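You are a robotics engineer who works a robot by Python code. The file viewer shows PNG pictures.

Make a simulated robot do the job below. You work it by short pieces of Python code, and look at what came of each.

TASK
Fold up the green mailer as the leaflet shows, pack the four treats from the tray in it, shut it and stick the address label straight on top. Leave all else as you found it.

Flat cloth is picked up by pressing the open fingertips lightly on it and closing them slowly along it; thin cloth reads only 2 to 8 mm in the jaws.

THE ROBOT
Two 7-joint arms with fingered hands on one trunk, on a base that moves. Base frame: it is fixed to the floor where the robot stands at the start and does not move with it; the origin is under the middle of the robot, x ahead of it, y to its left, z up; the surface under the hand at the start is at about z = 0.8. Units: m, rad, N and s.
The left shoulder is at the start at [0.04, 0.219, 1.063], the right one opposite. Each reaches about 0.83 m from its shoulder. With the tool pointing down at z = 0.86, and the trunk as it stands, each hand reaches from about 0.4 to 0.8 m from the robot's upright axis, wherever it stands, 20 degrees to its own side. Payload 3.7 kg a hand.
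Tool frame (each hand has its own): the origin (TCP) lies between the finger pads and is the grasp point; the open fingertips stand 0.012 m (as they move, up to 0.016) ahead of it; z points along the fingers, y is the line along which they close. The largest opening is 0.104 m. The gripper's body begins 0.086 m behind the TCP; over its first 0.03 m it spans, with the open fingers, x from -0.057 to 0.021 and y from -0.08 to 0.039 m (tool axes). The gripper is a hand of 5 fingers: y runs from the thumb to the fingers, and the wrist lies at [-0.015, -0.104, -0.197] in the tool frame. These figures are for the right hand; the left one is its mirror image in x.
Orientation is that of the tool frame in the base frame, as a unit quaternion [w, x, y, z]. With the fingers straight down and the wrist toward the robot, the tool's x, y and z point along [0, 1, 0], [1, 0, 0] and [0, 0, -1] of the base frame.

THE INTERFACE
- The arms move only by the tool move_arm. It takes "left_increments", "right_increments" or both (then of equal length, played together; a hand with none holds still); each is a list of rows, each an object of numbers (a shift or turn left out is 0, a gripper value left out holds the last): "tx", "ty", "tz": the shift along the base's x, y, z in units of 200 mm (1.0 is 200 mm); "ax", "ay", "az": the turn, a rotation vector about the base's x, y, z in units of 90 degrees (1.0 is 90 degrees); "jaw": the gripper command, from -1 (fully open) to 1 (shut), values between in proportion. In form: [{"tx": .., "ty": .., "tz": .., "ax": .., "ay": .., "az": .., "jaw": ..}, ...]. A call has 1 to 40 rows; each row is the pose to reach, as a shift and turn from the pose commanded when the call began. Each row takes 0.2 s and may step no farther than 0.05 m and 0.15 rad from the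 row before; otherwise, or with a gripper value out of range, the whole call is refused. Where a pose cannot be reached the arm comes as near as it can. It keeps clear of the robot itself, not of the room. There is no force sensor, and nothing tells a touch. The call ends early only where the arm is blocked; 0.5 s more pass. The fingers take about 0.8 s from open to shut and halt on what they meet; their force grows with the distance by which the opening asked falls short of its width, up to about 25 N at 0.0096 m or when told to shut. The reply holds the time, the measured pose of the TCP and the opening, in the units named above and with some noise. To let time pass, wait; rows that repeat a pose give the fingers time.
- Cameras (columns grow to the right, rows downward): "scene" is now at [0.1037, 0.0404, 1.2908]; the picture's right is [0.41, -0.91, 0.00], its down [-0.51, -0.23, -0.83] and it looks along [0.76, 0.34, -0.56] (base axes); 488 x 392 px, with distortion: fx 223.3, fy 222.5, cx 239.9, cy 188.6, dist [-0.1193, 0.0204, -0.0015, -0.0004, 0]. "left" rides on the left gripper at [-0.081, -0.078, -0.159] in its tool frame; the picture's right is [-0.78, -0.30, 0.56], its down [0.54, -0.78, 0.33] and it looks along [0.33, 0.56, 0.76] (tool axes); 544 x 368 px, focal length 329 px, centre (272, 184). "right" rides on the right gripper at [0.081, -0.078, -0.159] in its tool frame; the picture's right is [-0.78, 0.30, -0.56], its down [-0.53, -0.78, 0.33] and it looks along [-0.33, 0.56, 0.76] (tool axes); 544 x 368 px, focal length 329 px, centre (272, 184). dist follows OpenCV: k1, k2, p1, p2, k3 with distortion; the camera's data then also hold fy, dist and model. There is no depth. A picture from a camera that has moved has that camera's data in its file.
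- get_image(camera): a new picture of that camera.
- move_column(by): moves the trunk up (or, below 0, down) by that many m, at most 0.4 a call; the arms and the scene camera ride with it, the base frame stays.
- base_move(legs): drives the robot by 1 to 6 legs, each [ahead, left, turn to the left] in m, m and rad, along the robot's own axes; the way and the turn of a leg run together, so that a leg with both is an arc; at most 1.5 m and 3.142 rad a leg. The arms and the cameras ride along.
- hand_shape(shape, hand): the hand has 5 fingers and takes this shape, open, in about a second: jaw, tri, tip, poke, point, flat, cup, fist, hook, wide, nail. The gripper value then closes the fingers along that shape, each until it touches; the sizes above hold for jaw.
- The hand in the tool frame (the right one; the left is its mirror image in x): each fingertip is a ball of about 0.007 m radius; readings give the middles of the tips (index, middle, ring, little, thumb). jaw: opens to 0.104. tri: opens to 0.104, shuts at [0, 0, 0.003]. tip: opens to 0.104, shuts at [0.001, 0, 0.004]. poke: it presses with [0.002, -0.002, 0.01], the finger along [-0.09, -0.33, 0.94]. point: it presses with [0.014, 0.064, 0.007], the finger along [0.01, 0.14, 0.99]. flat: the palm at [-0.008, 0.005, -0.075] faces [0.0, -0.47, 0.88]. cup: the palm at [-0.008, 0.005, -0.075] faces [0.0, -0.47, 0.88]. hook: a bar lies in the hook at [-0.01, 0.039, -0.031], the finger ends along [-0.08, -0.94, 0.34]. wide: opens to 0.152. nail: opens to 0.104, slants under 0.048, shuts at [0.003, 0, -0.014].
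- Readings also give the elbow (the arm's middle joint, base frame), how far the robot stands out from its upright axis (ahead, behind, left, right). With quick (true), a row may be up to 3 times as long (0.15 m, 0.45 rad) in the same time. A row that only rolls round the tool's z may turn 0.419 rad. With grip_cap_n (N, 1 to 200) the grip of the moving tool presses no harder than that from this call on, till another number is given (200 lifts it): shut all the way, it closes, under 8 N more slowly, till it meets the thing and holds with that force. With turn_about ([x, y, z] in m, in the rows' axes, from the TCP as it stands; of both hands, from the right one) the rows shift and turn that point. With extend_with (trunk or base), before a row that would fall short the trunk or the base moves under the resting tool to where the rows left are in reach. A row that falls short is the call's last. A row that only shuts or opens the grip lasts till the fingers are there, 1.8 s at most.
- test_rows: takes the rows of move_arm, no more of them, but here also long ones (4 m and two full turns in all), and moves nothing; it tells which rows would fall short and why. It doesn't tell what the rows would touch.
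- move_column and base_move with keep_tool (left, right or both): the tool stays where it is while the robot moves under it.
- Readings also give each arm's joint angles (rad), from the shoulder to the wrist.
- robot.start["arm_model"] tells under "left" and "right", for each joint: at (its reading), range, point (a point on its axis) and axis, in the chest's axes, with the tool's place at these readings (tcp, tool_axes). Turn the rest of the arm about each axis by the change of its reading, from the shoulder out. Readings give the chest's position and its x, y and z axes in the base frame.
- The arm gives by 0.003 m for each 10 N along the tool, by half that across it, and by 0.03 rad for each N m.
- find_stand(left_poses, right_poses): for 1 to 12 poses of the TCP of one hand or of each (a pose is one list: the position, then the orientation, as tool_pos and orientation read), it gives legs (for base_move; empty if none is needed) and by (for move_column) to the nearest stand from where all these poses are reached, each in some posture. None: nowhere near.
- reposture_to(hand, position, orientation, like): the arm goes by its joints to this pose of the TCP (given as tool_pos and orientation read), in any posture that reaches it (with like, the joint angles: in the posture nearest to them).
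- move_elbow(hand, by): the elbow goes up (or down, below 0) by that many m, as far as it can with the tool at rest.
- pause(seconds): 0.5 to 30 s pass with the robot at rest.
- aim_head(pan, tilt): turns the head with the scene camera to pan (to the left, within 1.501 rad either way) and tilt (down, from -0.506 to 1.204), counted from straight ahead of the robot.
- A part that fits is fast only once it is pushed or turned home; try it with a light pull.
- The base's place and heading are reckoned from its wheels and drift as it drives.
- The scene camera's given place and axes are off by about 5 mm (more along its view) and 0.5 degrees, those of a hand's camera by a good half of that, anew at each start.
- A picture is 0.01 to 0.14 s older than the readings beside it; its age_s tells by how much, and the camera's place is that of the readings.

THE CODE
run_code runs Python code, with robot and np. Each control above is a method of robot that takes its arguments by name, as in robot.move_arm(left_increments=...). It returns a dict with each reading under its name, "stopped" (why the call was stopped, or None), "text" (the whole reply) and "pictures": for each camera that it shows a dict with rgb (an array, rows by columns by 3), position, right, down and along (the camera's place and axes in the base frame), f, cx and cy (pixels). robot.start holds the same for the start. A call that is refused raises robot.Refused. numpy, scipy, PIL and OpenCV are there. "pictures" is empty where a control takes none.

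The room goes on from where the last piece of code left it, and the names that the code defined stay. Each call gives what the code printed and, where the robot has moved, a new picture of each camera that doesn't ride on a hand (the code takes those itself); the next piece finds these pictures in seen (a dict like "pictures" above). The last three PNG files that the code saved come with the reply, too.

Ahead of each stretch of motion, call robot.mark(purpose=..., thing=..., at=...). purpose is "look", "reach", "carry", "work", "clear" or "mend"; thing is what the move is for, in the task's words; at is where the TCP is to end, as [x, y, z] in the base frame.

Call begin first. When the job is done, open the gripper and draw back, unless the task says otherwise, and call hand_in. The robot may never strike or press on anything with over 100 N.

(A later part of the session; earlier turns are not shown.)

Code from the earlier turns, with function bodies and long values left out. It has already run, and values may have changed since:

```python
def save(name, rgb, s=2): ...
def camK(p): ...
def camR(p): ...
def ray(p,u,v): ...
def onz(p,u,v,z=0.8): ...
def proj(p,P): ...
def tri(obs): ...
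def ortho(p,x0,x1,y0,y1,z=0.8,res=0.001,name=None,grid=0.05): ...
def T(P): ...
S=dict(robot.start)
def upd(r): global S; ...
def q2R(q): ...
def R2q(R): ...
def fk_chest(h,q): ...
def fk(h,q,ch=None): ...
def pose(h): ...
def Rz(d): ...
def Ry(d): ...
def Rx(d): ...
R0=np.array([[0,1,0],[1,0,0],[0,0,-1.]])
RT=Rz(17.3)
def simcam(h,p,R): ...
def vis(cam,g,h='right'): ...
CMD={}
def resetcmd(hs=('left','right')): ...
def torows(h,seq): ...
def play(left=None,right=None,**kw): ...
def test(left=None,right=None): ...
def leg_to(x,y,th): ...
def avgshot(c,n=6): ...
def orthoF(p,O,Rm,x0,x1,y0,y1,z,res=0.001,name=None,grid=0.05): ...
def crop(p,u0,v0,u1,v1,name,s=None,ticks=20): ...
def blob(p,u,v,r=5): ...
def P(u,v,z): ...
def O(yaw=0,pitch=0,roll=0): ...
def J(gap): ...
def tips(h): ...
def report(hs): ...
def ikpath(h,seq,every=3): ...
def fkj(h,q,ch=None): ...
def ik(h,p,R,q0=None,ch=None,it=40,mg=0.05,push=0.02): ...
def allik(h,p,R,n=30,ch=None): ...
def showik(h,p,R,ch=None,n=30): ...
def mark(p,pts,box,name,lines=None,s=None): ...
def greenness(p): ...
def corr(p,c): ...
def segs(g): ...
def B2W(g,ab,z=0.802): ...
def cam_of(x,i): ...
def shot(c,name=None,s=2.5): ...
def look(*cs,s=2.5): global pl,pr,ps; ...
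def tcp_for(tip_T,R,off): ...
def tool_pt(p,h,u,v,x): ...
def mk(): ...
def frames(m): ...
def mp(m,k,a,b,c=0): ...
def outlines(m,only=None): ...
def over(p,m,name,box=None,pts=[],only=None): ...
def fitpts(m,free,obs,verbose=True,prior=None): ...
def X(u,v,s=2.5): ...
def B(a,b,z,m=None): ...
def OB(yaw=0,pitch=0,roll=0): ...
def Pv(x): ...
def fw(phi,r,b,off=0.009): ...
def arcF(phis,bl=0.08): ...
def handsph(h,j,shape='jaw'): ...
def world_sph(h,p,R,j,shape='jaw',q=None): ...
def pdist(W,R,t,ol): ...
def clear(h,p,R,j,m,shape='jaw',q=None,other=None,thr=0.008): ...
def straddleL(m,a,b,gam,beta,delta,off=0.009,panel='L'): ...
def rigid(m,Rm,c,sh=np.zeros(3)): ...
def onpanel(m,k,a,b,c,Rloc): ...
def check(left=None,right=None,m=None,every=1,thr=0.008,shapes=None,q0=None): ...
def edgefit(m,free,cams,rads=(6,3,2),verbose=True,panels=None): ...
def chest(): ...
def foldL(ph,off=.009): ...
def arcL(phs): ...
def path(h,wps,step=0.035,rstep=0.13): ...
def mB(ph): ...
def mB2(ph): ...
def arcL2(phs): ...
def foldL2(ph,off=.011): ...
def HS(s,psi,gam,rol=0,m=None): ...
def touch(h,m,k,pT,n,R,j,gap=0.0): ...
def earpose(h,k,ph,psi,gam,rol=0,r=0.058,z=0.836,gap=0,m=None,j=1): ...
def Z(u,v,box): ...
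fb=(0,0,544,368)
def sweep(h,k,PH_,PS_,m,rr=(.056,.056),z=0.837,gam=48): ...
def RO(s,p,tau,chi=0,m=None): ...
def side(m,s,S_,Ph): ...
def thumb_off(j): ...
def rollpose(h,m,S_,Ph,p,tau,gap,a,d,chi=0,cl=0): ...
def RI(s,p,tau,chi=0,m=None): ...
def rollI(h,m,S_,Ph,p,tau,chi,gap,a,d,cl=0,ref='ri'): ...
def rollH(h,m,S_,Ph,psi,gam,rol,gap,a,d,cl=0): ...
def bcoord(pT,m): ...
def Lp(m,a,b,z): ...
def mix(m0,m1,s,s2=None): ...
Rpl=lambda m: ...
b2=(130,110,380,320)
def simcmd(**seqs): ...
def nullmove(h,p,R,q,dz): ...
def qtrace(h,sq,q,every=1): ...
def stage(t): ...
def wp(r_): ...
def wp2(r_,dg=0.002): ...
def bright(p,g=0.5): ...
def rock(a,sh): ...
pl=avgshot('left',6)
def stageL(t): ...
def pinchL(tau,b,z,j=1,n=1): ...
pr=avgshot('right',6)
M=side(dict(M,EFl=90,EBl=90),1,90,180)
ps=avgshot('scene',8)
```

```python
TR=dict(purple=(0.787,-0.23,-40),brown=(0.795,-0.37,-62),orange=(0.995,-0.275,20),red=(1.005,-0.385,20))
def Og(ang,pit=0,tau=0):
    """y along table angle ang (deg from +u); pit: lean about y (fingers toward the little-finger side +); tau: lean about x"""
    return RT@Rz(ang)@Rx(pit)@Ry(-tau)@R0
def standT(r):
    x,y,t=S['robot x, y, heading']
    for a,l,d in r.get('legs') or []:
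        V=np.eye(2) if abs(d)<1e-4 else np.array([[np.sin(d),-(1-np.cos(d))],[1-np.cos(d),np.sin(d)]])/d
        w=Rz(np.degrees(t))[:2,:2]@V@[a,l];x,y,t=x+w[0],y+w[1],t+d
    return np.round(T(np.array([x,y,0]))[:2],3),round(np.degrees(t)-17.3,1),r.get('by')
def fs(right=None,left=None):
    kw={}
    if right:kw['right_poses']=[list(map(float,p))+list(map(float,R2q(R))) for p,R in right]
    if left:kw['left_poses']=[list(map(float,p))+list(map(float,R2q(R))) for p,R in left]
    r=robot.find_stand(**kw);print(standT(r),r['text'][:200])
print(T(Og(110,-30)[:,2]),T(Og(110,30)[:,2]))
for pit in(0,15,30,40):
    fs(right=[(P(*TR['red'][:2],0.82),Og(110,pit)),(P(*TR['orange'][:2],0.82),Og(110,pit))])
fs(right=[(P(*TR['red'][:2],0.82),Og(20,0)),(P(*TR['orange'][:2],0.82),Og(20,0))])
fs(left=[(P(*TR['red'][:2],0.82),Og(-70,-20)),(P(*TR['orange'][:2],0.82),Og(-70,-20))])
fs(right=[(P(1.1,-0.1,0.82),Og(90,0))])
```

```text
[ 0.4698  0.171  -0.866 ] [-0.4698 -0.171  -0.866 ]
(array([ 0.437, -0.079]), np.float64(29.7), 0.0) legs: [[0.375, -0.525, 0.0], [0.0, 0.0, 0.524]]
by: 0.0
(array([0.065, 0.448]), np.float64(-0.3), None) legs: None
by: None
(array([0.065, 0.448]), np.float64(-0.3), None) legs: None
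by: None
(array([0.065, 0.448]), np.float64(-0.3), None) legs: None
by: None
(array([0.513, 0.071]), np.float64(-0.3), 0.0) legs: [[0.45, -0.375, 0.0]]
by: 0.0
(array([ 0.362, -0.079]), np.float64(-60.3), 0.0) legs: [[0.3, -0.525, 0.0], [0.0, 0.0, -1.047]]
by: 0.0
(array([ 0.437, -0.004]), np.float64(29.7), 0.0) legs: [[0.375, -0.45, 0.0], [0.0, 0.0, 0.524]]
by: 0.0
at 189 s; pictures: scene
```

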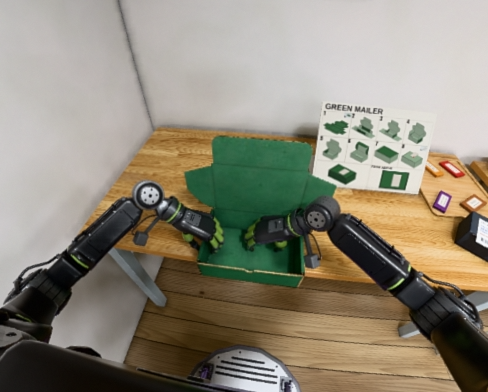

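```python
look('left','right')
obs=[(pl,'Sl',-0.083,0.129,*X(982,508)),(pl,'Sl',0.083,0.129,*X(497,797)),(pl,'F',-0.1643,0.1255,*X(834,288)),(pl,'Sl',-0.083,0.213,*X(814,316)),
 (pr,'B',0.1655,0.1165,200+1322/5.385-.5,552/5.385-.5),(pr,'base',-0.0432,0.1226,261,35.2),
 (ps,'Dr',0.292,-0.19,*X(841,465)),(ps,'Dl',0.292,0.19,*X(461,430)),(ps,'F',-0.1643,0.1255,*X(495,658)),(ps,'F',-0.1643,-0.1255,*X(759,690)),(ps,'base',-0.081,-0.129,*X(745,717)),(ps,'T',(0.399,-0.09),(0.399,0.09),*X(570,341)),(ps,'T',(0.399,-0.09),(0.399,0.09),*X(740,353))]
M=fitpts(M,['u','v','th','B','L','T','F'],obs);bl_=RT@Rz(M['th'])
def dustpose(h,ph,psi,gam,r=0.054,a=0.236,gap=0,m=None,j=1,rol=0):
    s=1 if h=='left' else -1;k='Dl' if s>0 else 'Dr';m=m or M
    m=dict(m,**{k:ph},B=np.interp(ph,[0,15,75,100],[m['B'],90,90,85]),L=np.interp(ph,[0,20,45,70,90,127],[m['L'],10,10,6,0,-7]))
    Rp,tp=frames(m)[k];pT=Rp@[a,s*(0.1165+r),0]+tp;R=HS(s,psi,gam,rol,m=m);p,nm=touch(h,m,k,pT,-Rp[:,2],R,j,gap);return p,R,nm,m
PHD=[0,8,20,36,54,72,90,104,116,127];PSD=np.interp(PHD,[0,25,55,85,115,140],[-28,-20,-6,8,20,26])
DS=[dustpose('left',ph,psi,32,j=J(.003)) for ph,psi in zip(PHD,PSD)]
pe,Re,_,_=dustpose('left',0,-28,32,gap=0.012,j=J(.003))
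wl=[dict(p=Lp(M,-0.018,0.126,0.87),j=J(.04),n=1),dict(p=Lp(M,-0.018,0.135,0.915),R=HS(1,0,78,80),n=2),dict(p=Lp(M,0.0,0.2,0.94),R=HS(1,-8,58,42),j=J(.015),n=5),dict(p=Lp(M,0.06,0.232,0.955),R=HS(1,-20,42,15),j=J(.004),n=4),dict(p=Lp(M,0.118,0.222,0.96),R=Re,j=J(.003),n=3),dict(p=pe,n=2)]
sl=path('left',wl);Q=check(left=sl,m=M,thr=0.012);print(len(sl))
q=Q['left'];oth=world_sph('right',*[CMD['right'][k] for k in'pRj'],'jaw',np.array(S['right_joint angles']))
for ph,(p,R,nm,m_) in zip(PHD,DS):
    q,e=ik('left',p,R,q);print(ph,np.round(bcoord(T(p),M),3),nm,'e%.3f'%e,np.round(q,2),clear('left',p,R,J(.003),m_,'jaw',q,oth,0.008),'|| R:',clear('right',*pose('right'),CMD['right']['j'],dict(m_),'jaw',np.array(S['right_joint angles']),thr=0.0).split('table')[0][-60:])
```

```text
{'u': 0.4777, 'v': 0.4763, 'th': 1.0479, 'B': 86.2371, 'L': -0.2521, 'T': -6.9967, 'F': 85.1977} [ 1.8 -0.4 -4.5  1.7 -0.5 -0.4 -0.9  0.3 -1.1  0.6 -3.  -1.5  0.1 -0.   1.1  0.6  0.3  0.5 -0.2  0.7 -0.2 -0.  -0.3  0.3]
l 1 [0.457 0.606 0.892]   Rl:ri 11,mi 12 | Il:ri 11,mi 12
l 16 [0.6   0.649 0.954]  [ 0.76  0.66 -0.41  1.13  1.85 -1.38 -0.08] 
17
0 [0.113 0.17  0.955] th_ e0.000 [ 0.71  0.68 -0.4   1.21  1.86 -1.37 -0.05] Dl:th_ -0,th 3 || R: base:th -0,ix -0
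8 [0.092 0.173 0.957] th_ e0.000 [ 0.6   0.75 -0.36  1.37  1.87 -1.29  0.02] Dl:th_ -0,th 0 || R: base:th -0,ix -0
20 [0.067 0.173 0.956] th e0.000 [ 0.46  0.83 -0.3   1.55  1.87 -1.18  0.1 ] Dl:th -0,th_ 1 || R: base:th -0,ix -0
36 [0.051 0.17  0.953] th e0.000 [ 0.3   0.9  -0.24  1.73  1.83 -1.01  0.22] Dl:th -0,th_ 2 || R: base:th -0,ix -0
54 [0.037 0.161 0.951] th e0.000 [ 0.14  0.97 -0.21  1.91  1.7  -0.79  0.43] Dl:th -0,th_ 3,ix 6 || R: base:th -0,ix -0
72 [0.028 0.147 0.952] th e0.000 [ 0.04  1.03 -0.23  2.08  1.41 -0.6   0.79] Dl:th -0,ix 3,th_ 4 || R: base:th -0,ix -0
90 [0.035 0.129 0.96 ] th e0.000 [ 0.05  0.95 -0.23  2.19  0.98 -0.66  1.2 ] Dl:th -0,ix -0,ix_ 5,th_ 5 || R: base:th -0,ix -0
104 [0.042 0.118 0.963] ix e0.000 [ 0.06  0.83 -0.23  2.24  0.74 -0.79  1.36] Dl:ix -0,th 2,ix_ 4 || R: base:th -0,ix -0
116 [0.046 0.106 0.965] ix e0.000 [ 0.07  0.72 -0.24  2.29  0.57 -0.9   1.46] Dl:ix -0,ix_ 4,th 4,mi 7 || R: base:th -0,ix -0
127 [0.051 0.097 0.966] ix e0.000 [ 0.09  0.65 -0.27  2.3   0.46 -0.96  1.5 ] Dl:ix -0,ix_ 3,th 6,mi 7 || R: base:th -0,ix -0
at 189 s; pictures: left.png, right.png
```

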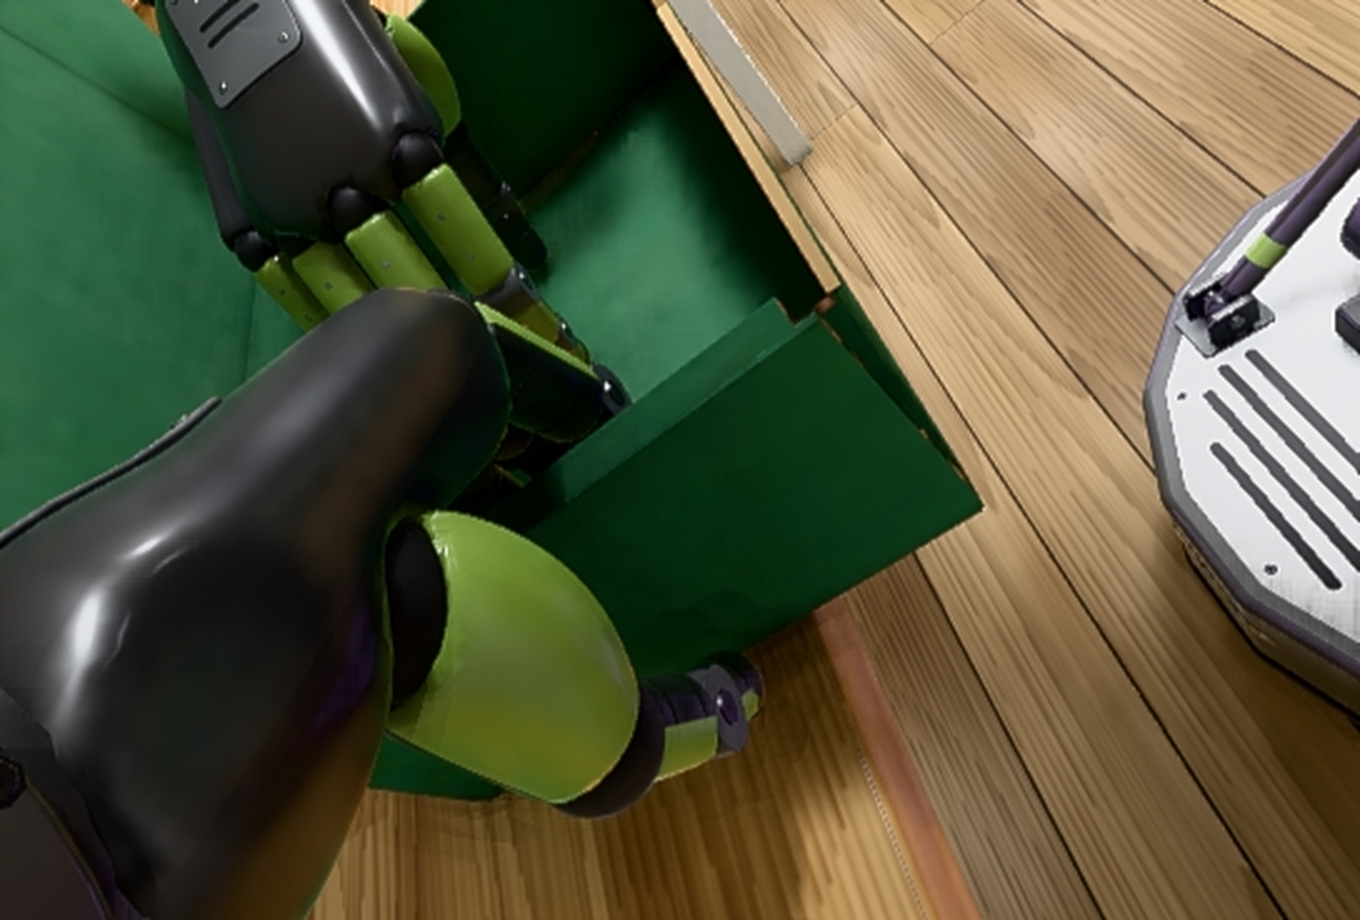

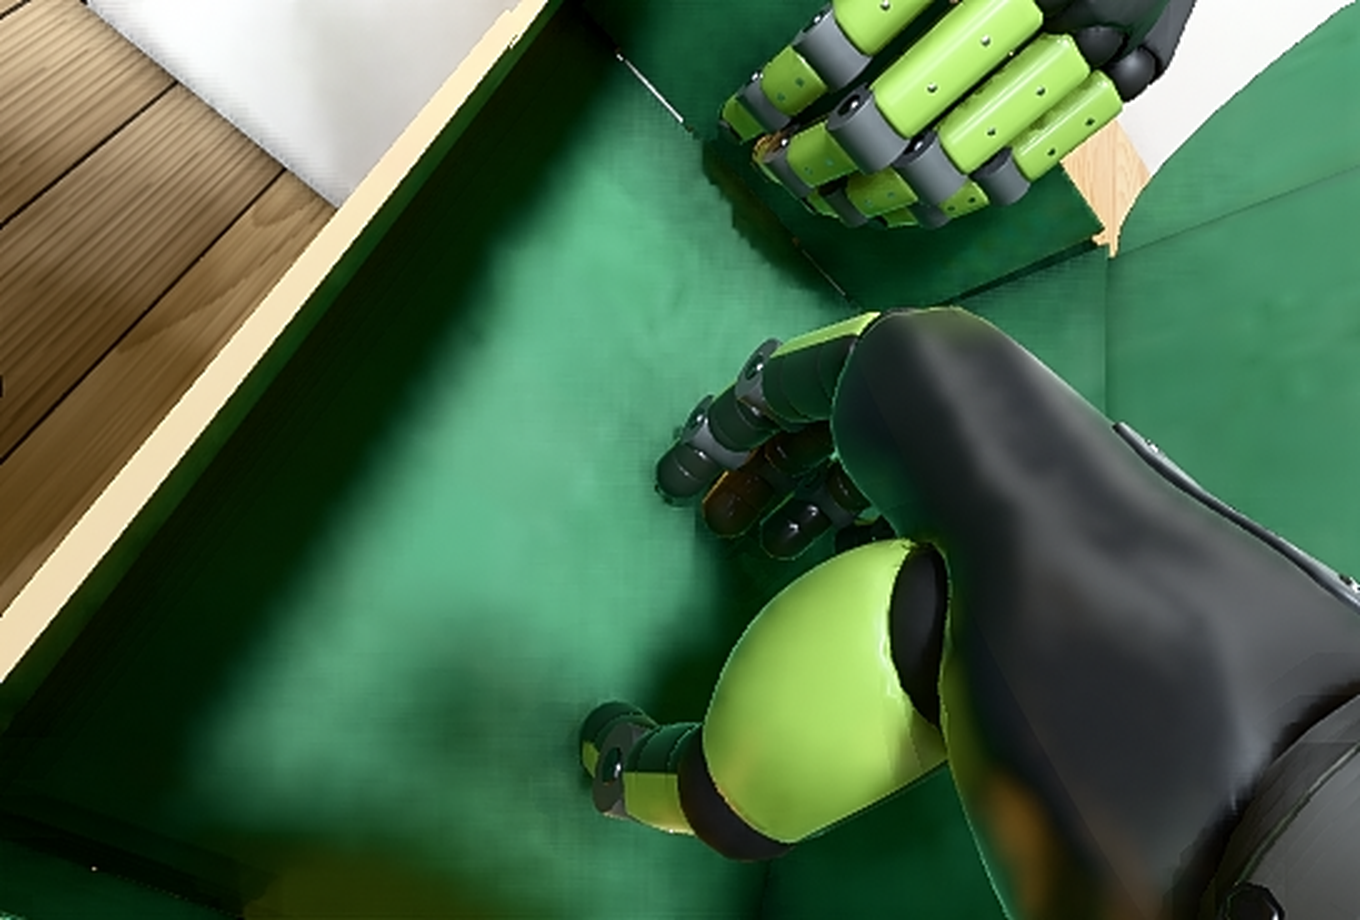

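```python
pr=avgshot('right',16)
def L3(a0,a1,b,z):return [B(a0,b,z),B(a1,b,z)]
mark(bright(pr,0.6),[],(225,0,295,62),'tabL',[L3(-0.075,-0.062,0.1213,0.8033),L3(-0.075,-0.062,0.1213,0.8063),L3(-0.027,-0.01,0.1213,0.8033),L3(-0.027,-0.01,0.1213,0.8063)])
crop(bright(pr,0.5),0,325,110,368,'tabR',ticks=10)
```

```text
at 189 s; pictures: tabL.png, tabR.png
```

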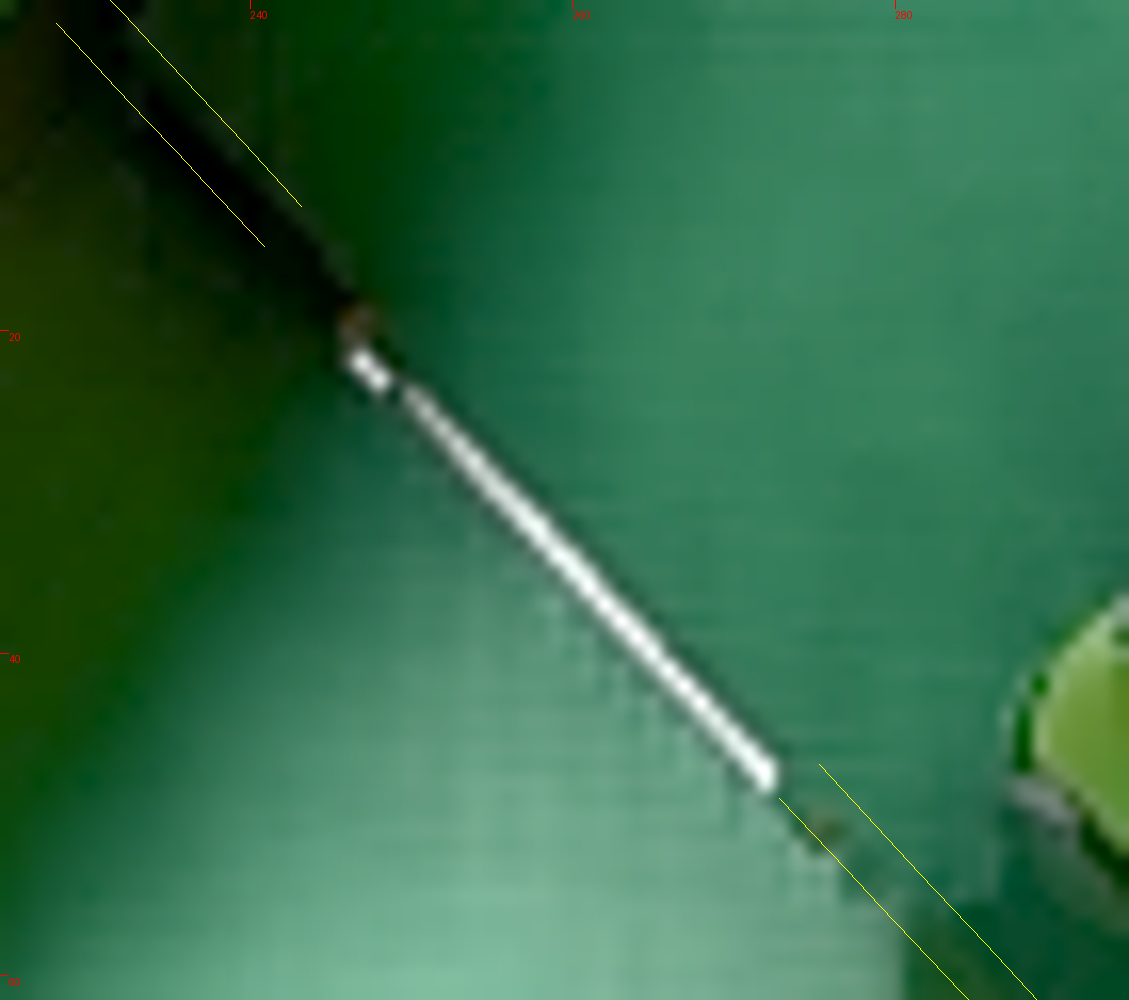

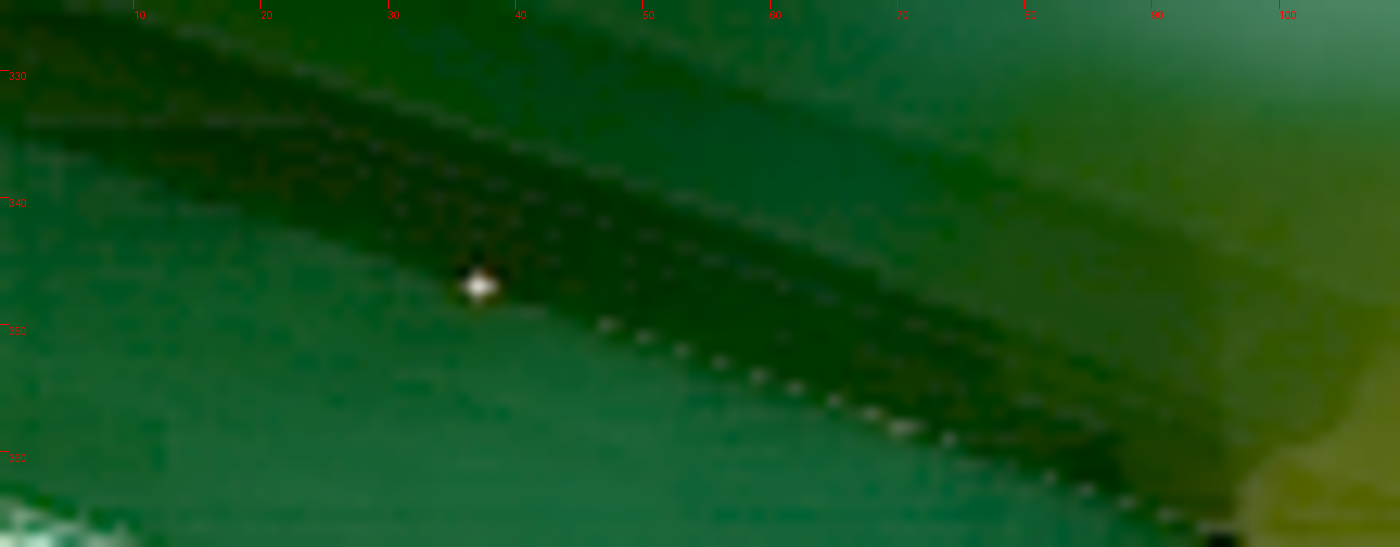

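```python
robot.mark(purpose='work',thing='left inner flap of the mailer',at=list(map(float,Lp(M,-0.017,0.126,0.83))))
play(left=path('left',[pinchL(8,0.1255,0.833,J(0.012)),pinchL(8,0.1255,0.833,1,n=2),pinchL(3,0.1255,0.830),pinchL(-2,0.1255,0.8275,n=2)]))
pr=avgshot('right',10);crop(bright(pr,0.6),225,0,295,62,'tabL0')
play(left=path('left',[pinchL(0,0.1255,0.832,J(0.016)),pinchL(2,0.1255,0.84,J(0.034))]))
pr=avgshot('right',10);crop(bright(pr,0.6),225,0,295,62,'tabL')
```

```text
left T [0.4568 0.6017 0.8312] err mm [-1.6  0.2  3.7] rot [-0.4 -0.5 -0.1] gap 0.0069 q [ 0.46  0.7  -0.56  1.86  1.33 -1.43 -0.88] elb [0.23 0.86 0.97]
    index [0.4521 0.5923 0.8284] thumb [0.4569 0.6103 0.8296] tool [-0.0049, 0.0094, 0.0025] [0.0002, -0.0086, 0.0018]
left T [0.4566 0.6035 0.8383] err mm [-1.8  2.  -1.7] rot [ 0.  -0.1 -0.3] gap 0.0264 q [ 0.44  0.72 -0.53  1.86  1.4  -1.42 -0.92] elb [0.23 0.86 0.97]
    index [0.4521 0.5826 0.8361] thumb [0.4561 0.6231 0.8358] tool [-0.0048, 0.0208, 0.0029] [-0.0003, -0.0197, 0.0018]
at 192 s; pictures: scene, tabL0.png, tabL.png
```

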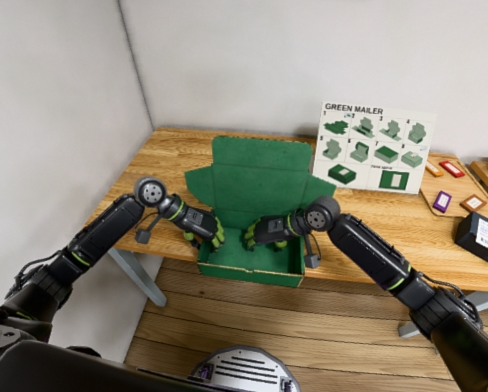

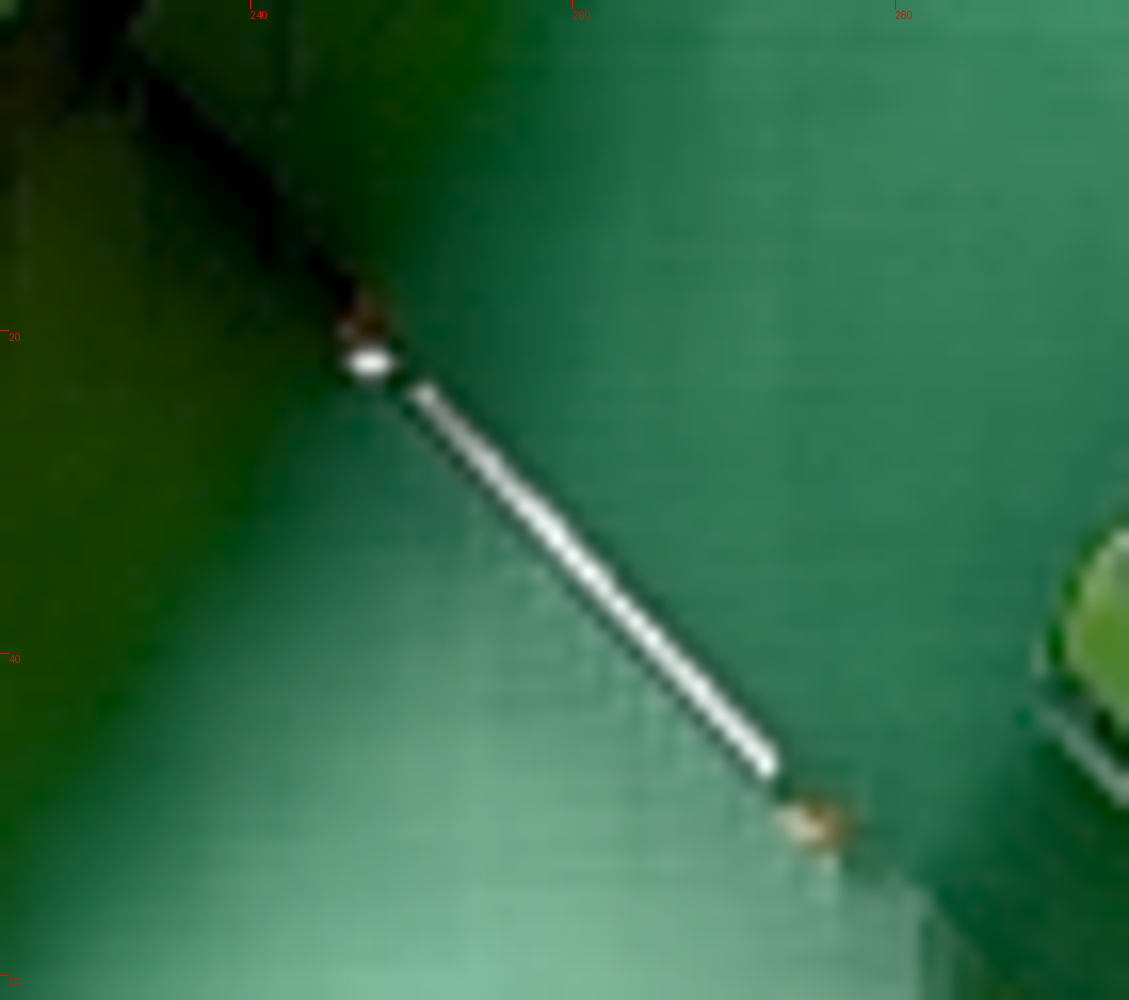

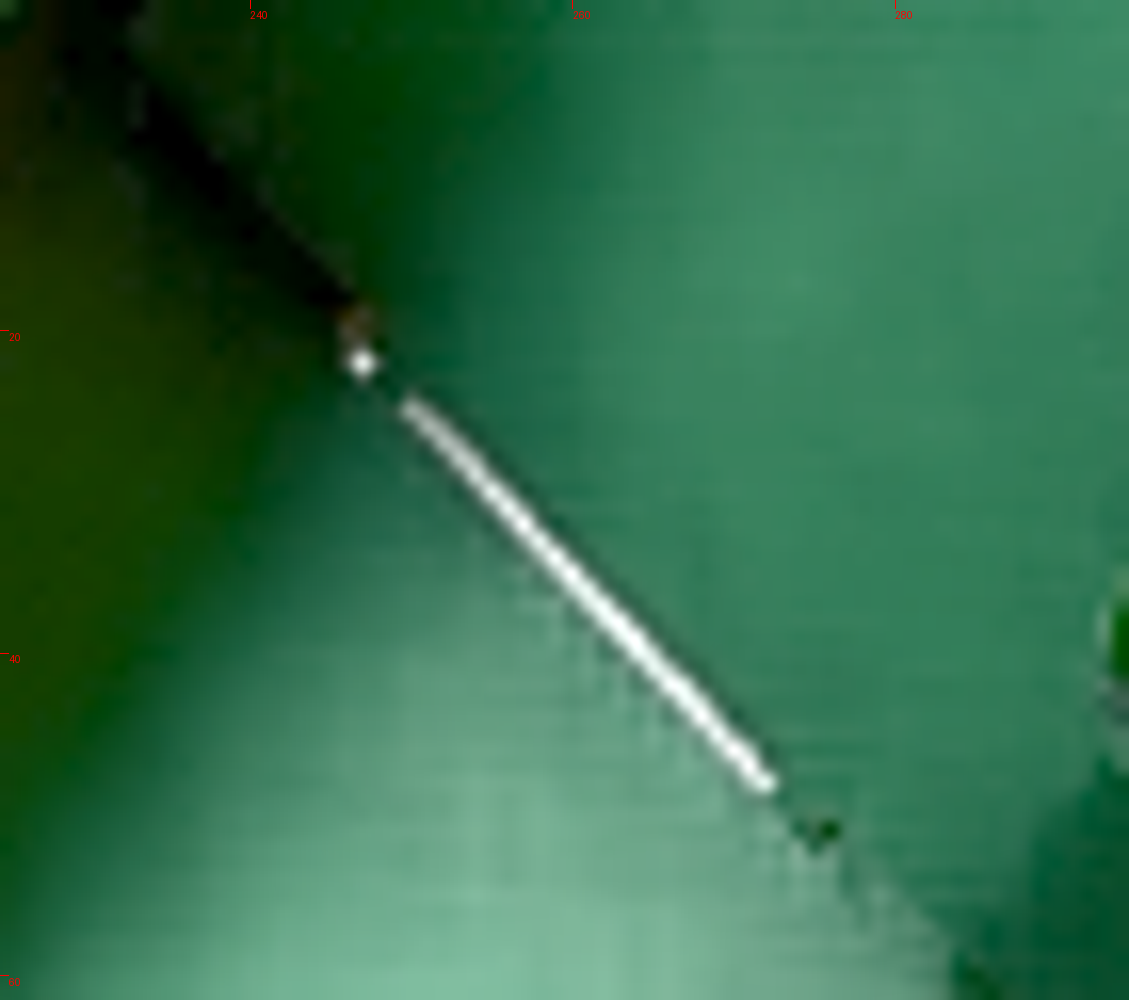

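```python
sl=path('left',wl)
robot.mark(purpose='reach',thing='left dust flap of the lid',at=list(map(float,pe)))
ok=play(left=sl)
if ok:
    robot.mark(purpose='work',thing='left dust flap of the lid',at=list(map(float,DS[-2][0])))
    play(left=path('left',[dict(p=d[0],R=d[1],n=1) for d in DS[1:-1]]))
look('left','right','scene');over(pl,DS[-2][3],'left');over(pr,DS[-2][3],'right');over(ps,DS[-2][3],'scene',box=b2)
```

```text
left T [0.5983 0.6495 0.953 ] err mm [-1.6  0.4 -1.3] rot [ 0.1  0.  -0.1] gap 0.0027 q [ 0.74  0.63 -0.35  1.14  1.8  -1.42 -0.07] elb [0.29 0.84 1.01]
    index [0.603  0.6397 0.9564] thumb [0.5891 0.6513 0.9513] tool [-0.0064, 0.0086, 0.0038] [0.0001, -0.009, 0.0031]
left T [0.5181 0.5853 0.9663] err mm [-3.9  1.9  1.2] rot [-0.2 -0.3  0.1] gap 0.0038 q [ 0.03  0.62 -0.16  2.3   0.59 -0.96  1.34] elb [0.13 0.85 0.93]
    index [0.5275 0.5826 0.9696] thumb [0.5095 0.5792 0.9643] tool [-0.0059, 0.0078, 0.0034] [0.0003, -0.0103, 0.0032]
at 198 s; pictures: scene, left.png, right.png, scene.png
```

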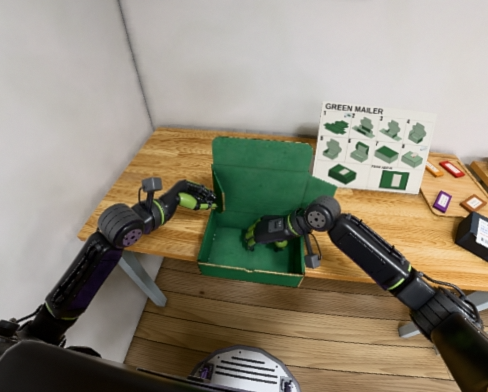

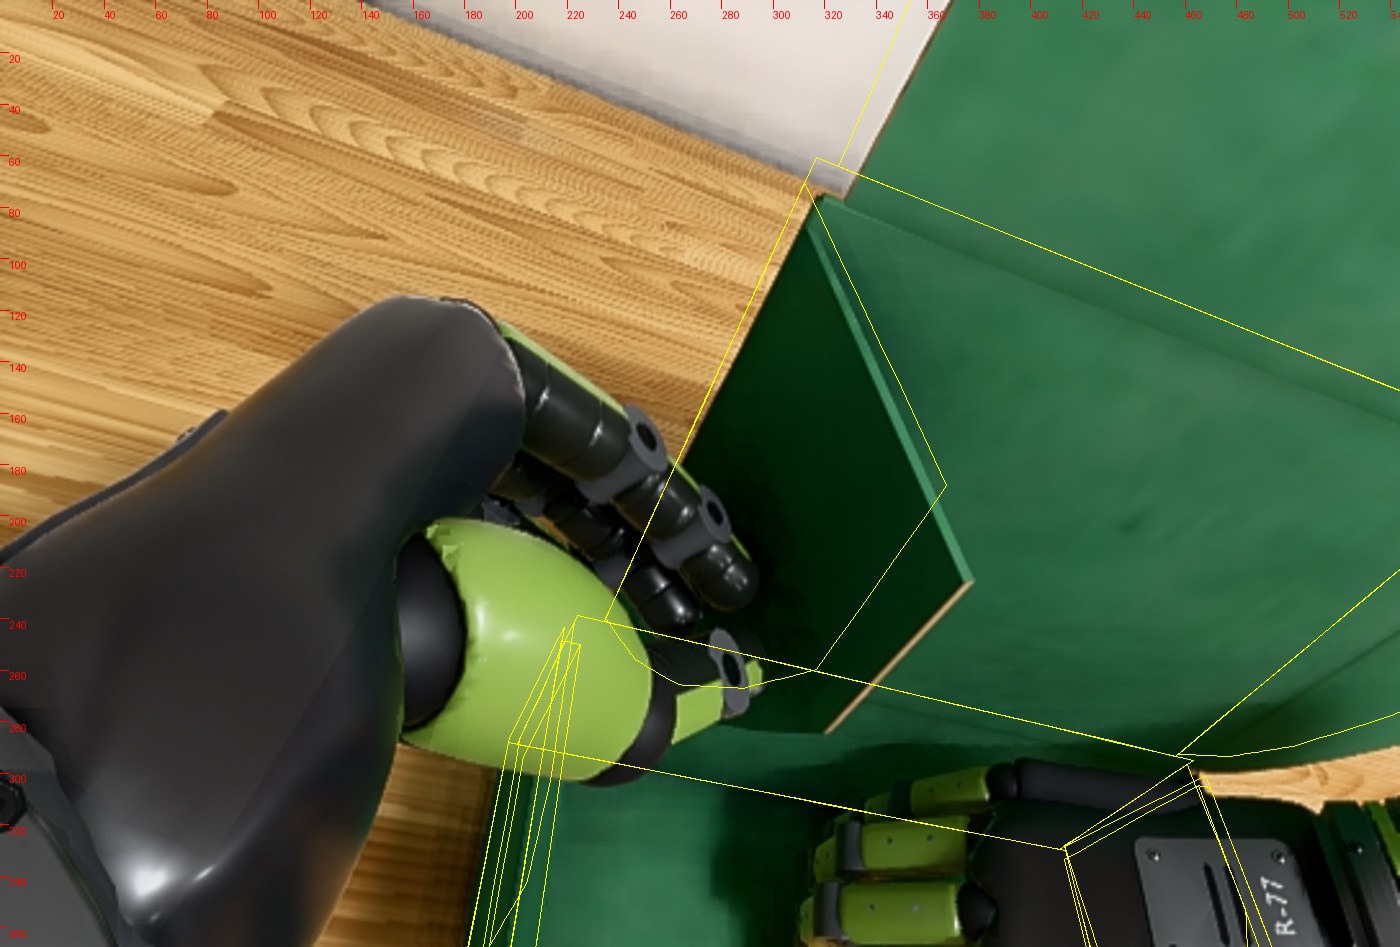

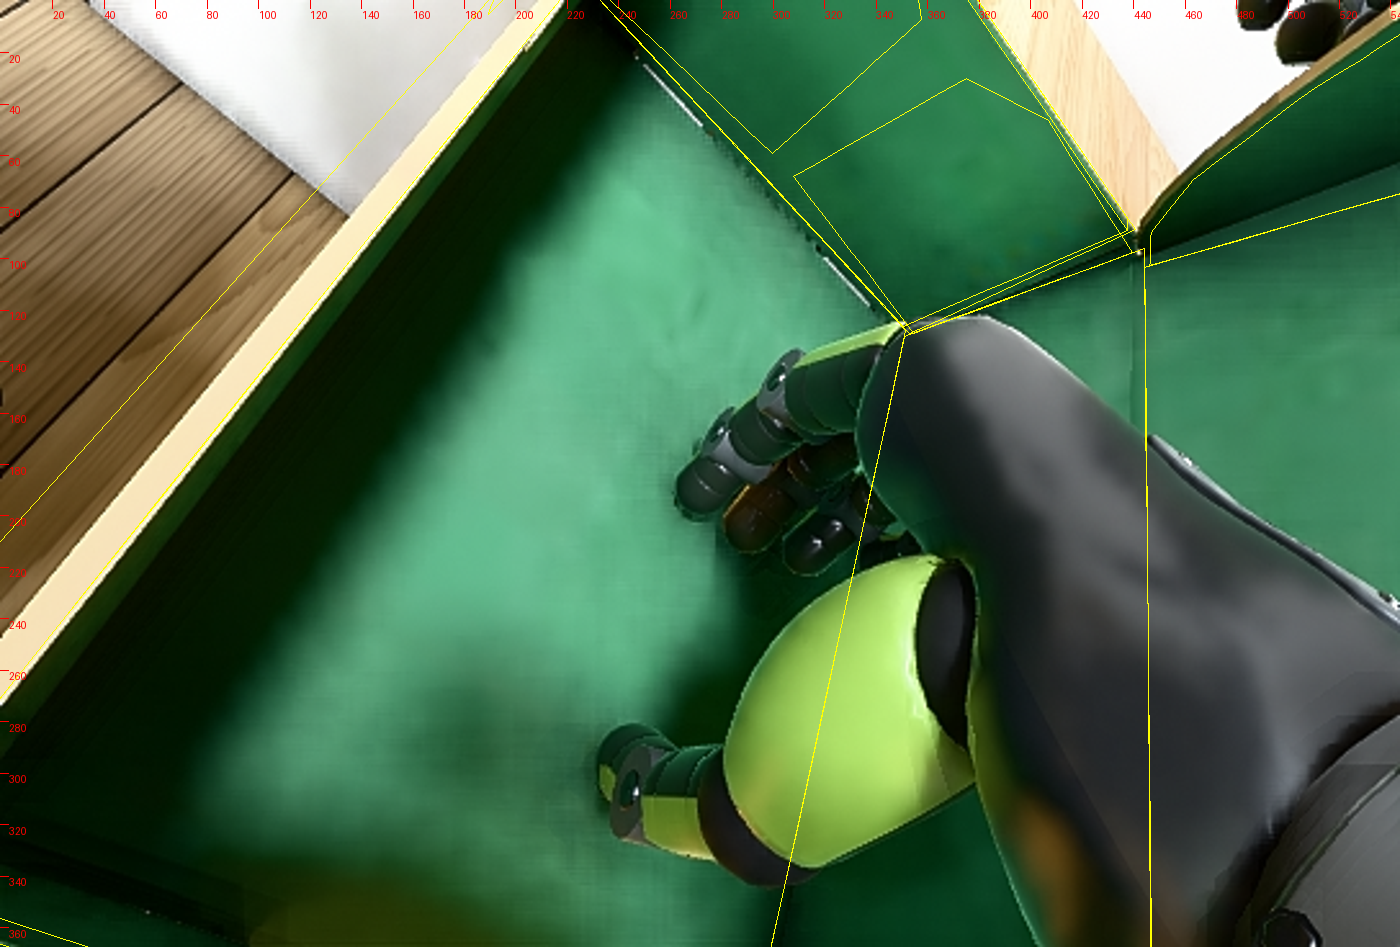

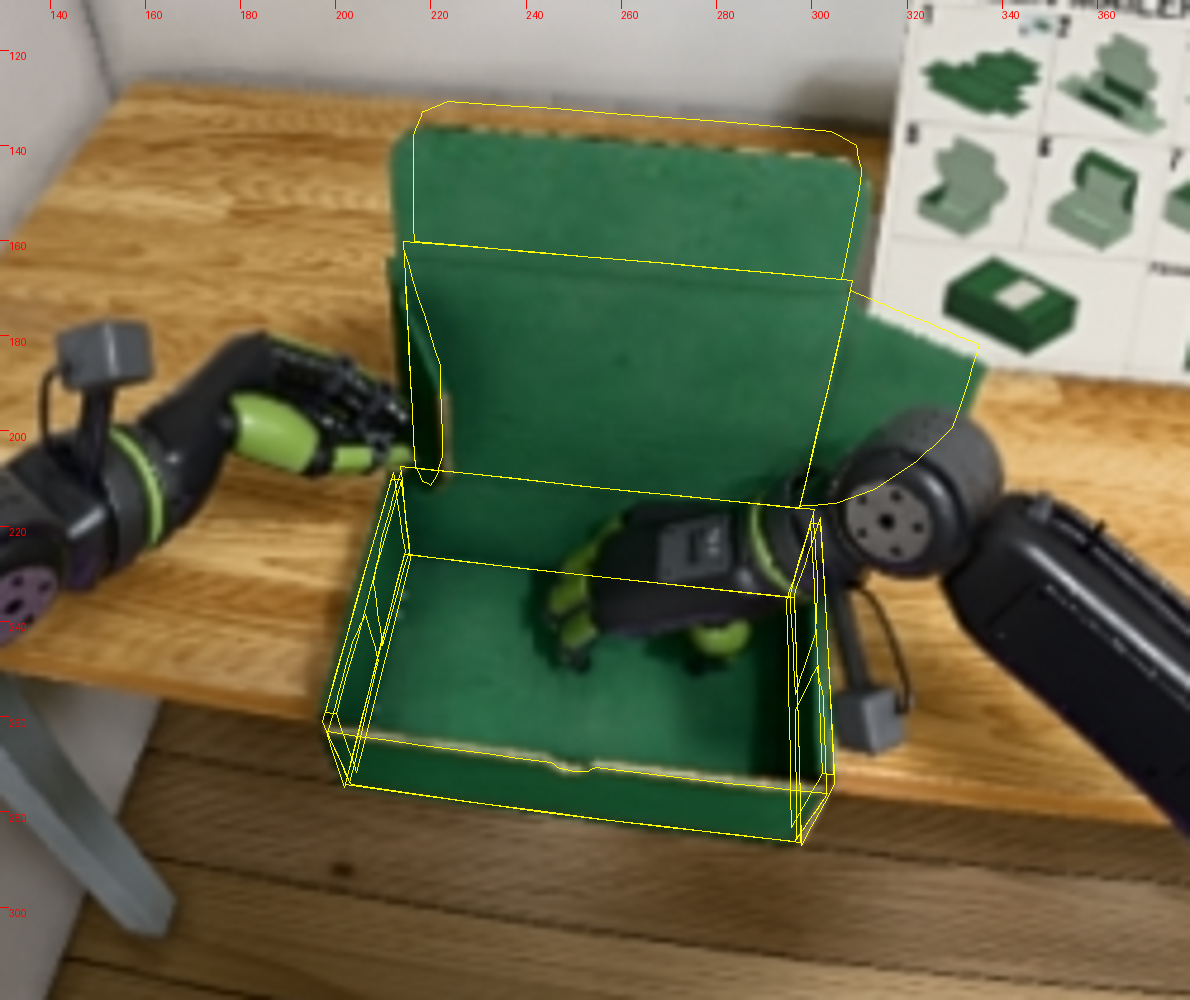

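```python
obs=[(pl,'Dl',0.292,0.19,*Z(971,581,fb)),(pl,'Dl',0.236,0.19,*Z(826,733,fb)),(pl,'Dl',0.317,0.1165,*Z(811,226,fb)),(pl,'L',0.323,0.1165,*Z(824,197,fb)),(pl,'B',0.1655,-0.1165,*Z(1192,772,fb)),(pl,'Dr',0.236,-0.19,*Z(1400,745,fb))][:5]+[(ps,'Dr',0.292,-0.19,*Z(988,367,b2)),(ps,'L',0.323,0.1165,*Z(387,258,b2))]
Mx=fitpts(dict(M,Dl=116),['B','L','Dl'],obs)
```

```text
{'B': 90.1702, 'L': -4.9149, 'Dl': 119.6626} [-0.5 -0.8  0.4  0.5  1.4 -0.4  1.5  0.7 -3.4  1.1 -0.2  0.1  1.5  1.2]
at 198 s; pictures: none, as the robot has not moved
```

```python
pend=CMD['left']['p']+bl_@[0.002,-0.0058,0.0005]
mm=dict(M,Dl=85,B=88,L=-2)
relD=[dict(p=dustpose('left',ph,psi,32,gap=g,j=J(.003))[0]+bl_@[0,db,0],R=HS(1,psi,32),n=1) for ph,psi,g,db in((112,18,0,0),(95,12,0,0),(85,10,0.0,0.014))]
RpL=RI(1,20,0,0,M)
wl=relD+[dict(p=Lp(M,-0.03,0.15,0.945),R=HS(1,14,48,22),j=J(.02),n=3),dict(p=Lp(M,-0.045,0.09,0.925),R=RI(1,18,14,30,M),j=J(.05),n=4),dict(p=Lp(M,-0.03,0.05,0.89),R=RpL,j=J(.068),n=4),dict(p=Lp(M,-0.01,0.045,0.826),n=2),dict(p=Lp(M,-0.008,0.045,0.813),n=1),dict(p=Lp(M,-0.008,0.045,0.804),n=1)]
sl=path('left',wl)
DSr=[dustpose('right',ph,psi,32,j=J(.003),m=mm) for ph,psi in zip(PHD,PSD)]
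pe,Re,_,_=dustpose('right',0,-28,32,gap=0.012,j=J(.003),m=mm)
wr=[dict(p=Lp(M,0.014,-0.042,0.82),n=1),dict(p=Lp(M,0.0,-0.05,0.868),n=1),dict(p=Lp(M,-0.012,-0.07,0.915),R=HS(-1,0,82,82),j=J(.05),n=2),dict(p=Lp(M,-0.005,-0.19,0.94),R=HS(-1,-8,58,42),j=J(.015),n=6),dict(p=Lp(M,0.06,-0.232,0.955),R=HS(-1,-20,42,15),j=J(.004),n=4),dict(p=Lp(M,0.118,-0.222,0.96),R=Re,j=J(.003),n=3),dict(p=pe,n=2)]
sr=path('right',wr);sr=[tuple(CMD['right'][k] for k in 'pRj')]*2+sr;print(len(sl),len(sr))
Q=check(left=sl,right=sr,m=mm,thr=0.01)
q=Q['right'];oth=world_sph('left',*sl[-1],'jaw',Q['left'])
for ph,(p,R,nm,m_) in zip(PHD,DSr):
    q,e=ik('right',p,R,q);print(ph,np.round(bcoord(T(p),M),3),nm,'e%.3f'%e,np.round(q,2),clear('right',p,R,J(.003),m_,'jaw',q,oth,0.008),'|| L:',[x for x in clear('left',*sl[-1],dict(m_),'jaw',Q['left'],thr=0.005).split(' | ') if x[:4] not in('base','tabl')])
```

```text
24 22
l 0 [0.52  0.587 0.965]   Dl:th_ -9,ix_ -8,mi_ -7,mi -4
r 0 [0.492 0.432 0.804]   base:th -9,mi -8,ix -6,ix_ -6 | table:ix -7,th -6,mi -5,ix_ -2
l 1 [0.514 0.602 0.961]   Dl:th -8,ix -8,th_ -5,ix_ -3
r 1 [0.492 0.432 0.804]   base:th -9,mi -8,ix -6,ix_ -6 | table:ix -7,th -6,mi -5,ix_ -2
r 2 [0.492 0.435 0.82 ]   base:ix 5,th 6,mi 7,ix_ 10 | table:ix 8,th 9
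l 9 [0.44  0.603 0.937]   Dl:mi_ 8
l 10 [0.438 0.596 0.935]   Dl:mi_ 6,ri_ 7
l 11 [0.436 0.588 0.932]   Dl:ri_ 4,li_ 7
l 12 [0.435 0.581 0.93 ]  [ 0.11  1.13 -0.46  2.4   0.89 -0.63  0.25] Dl:li_ 1,li 6
l 13 [0.433 0.573 0.927]  [ 0.19  1.11 -0.53  2.41  0.88 -0.67  0.14] 
l 14 [0.431 0.565 0.925]  [ 0.25  1.09 -0.59  2.41  0.87 -0.72  0.04] 
l 21 [0.467 0.521 0.826]   base:ix 10
r 21 [0.604 0.308 0.954]  [ 0.82  0.59 -0.59  1.19  1.86 -1.25 -0.01] 
l 22 [0.469 0.521 0.813]   base:ix -3,th -1,ix_ 2,mi 3 | table:ix 0,th 2,ix_ 5,mi 6
l 23 [0.469 0.521 0.804]  [ 0.58  0.75 -1.02  2.    0.96 -0.93 -0.68] base:th -8,ix_ -7,mi -6,ix -4 | Rl:th_ 8 | Il:th_ 8 | table:ix -9,th -7,ix_ -4,mi -3
0 [ 0.111 -0.17   0.955] th_ e0.000 [ 0.79  0.62 -0.58  1.26  1.87 -1.24  0.01] Dr:th_ -0,th 3 || L: []
8 [ 0.092 -0.173  0.957] th_ e0.000 [ 0.7   0.69 -0.56  1.41  1.86 -1.16  0.09] Dr:th_ -0,th 1 || L: []
20 [ 0.067 -0.173  0.956] th e0.000 [ 0.59  0.78 -0.53  1.59  1.84 -1.05  0.19] Dr:th -0,th_ 1 || L: ['Dl:wr__ 3']
36 [ 0.051 -0.17   0.953] th e0.000 [ 0.48  0.86 -0.52  1.77  1.75 -0.88  0.35] Dr:th -0,th_ 2 || L: ['Dl:wr__ 3']
54 [ 0.037 -0.161  0.951] th e0.000 [ 0.39  0.95 -0.54  1.95  1.54 -0.68  0.63] Dr:th -0,th_ 3,ix 6 || L: []
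72 [ 0.028 -0.147  0.952] th e0.000 [ 0.32  0.96 -0.55  2.11  1.12 -0.6   1.08] Dr:th -0,ix 3,th_ 4 || L: []
90 [ 0.035 -0.13   0.96 ] th e0.000 [ 0.28  0.83 -0.5   2.2   0.75 -0.75  1.39] Dr:th -0,ix -0,ix_ 5,th_ 5 || L: []
104 [ 0.042 -0.118  0.963] ix e0.000 [ 0.26  0.72 -0.49  2.24  0.55 -0.88  1.51] Dr:ix -0,th 2,ix_ 4 || L: []
116 [ 0.046 -0.106  0.965] ix e0.000 [ 0.26  0.62 -0.5   2.26  0.39 -0.98  1.58] Dr:ix -0,ix_ 4,th 4,mi 7 || L: []
127 [ 0.051 -0.097  0.966] ix e0.000 [ 0.27  0.55 -0.52  2.26  0.29 -1.04  1.62] Dr:ix -0,ix_ 3,th 6,mi 7 || L: []
at 198 s; pictures: none, as the robot has not moved
```

```python
robot.mark(purpose='work',thing='left dust flap of the lid',at=list(map(float,pend)))
play(left=path('left',[dict(p=pend,R=HS(1,22,32),n=1)]))
look('left');pD=pl
wl=relD+[dict(p=Lp(M,-0.035,0.15,0.94),R=HS(1,12,46,18),j=J(.02),n=3),dict(p=Lp(M,-0.052,0.085,0.918),R=HS(1,12,62,40),j=J(.04),n=4),dict(p=Lp(M,-0.035,0.05,0.885),R=RpL,j=J(.066),n=5),dict(p=Lp(M,-0.01,0.043,0.826),n=2),dict(p=Lp(M,-0.008,0.043,0.813),n=1),dict(p=Lp(M,-0.008,0.043,0.804),n=1)]
sl=path('left',wl);sr=path('right',wr);sr=[tuple(CMD['right'][k] for k in 'pRj')]*3+sr
Q=check(left=sl[3:],right=sr[3:],m=mm,thr=0.009)
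```

```text
left T [0.5216 0.5804 0.9664] err mm [-2.5  2.7  0.8] rot [-0.1 -0.1  0. ] gap 0.0038 q [ 0.04  0.58 -0.18  2.31  0.52 -1.    1.38] elb [0.14 0.83 0.92]
    index [0.5318 0.5772 0.9694] thumb [0.5131 0.574  0.9644] tool [-0.0062, 0.0082, 0.0043] [0.0003, -0.0103, 0.0032]
r 0 [0.492 0.435 0.82 ]   base:ix 5,th 6,mi 7 | table:ix 8
l 4 [0.432 0.593 0.929]  [-0.16  1.05 -0.2   2.4   0.83 -0.65  0.77] 
l 5 [0.428 0.577 0.923]  [-0.06  1.02 -0.31  2.41  0.79 -0.72  0.71] Dl:ri_ 7
l 6 [0.424 0.56  0.918]  [ 0.04  0.98 -0.41  2.42  0.75 -0.79  0.64] Dl:li_ 7
l 7 [0.426 0.556 0.914]  [ 0.13  1.   -0.49  2.4   0.8  -0.79  0.5 ] Dl:li_ 5
l 8 [0.428 0.553 0.911]   Dl:li_ 8
l 18 [0.469 0.519 0.813]   base:ix -3,th -1,ix_ 2,mi 3 | table:ix 0,th 2,ix_ 5,mi 6
l 19 [0.469 0.519 0.804]  [ 0.6   0.75 -1.04  2.    0.96 -0.91 -0.66] base:th -8,ix_ -7,mi -6,ix -4 | table:ix -9,th -7,ix_ -4,mi -3
r 19 [0.604 0.308 0.954]  [ 0.82  0.59 -0.58  1.19  1.86 -1.26 -0.01]
at 199 s; pictures: scene, left.png
```

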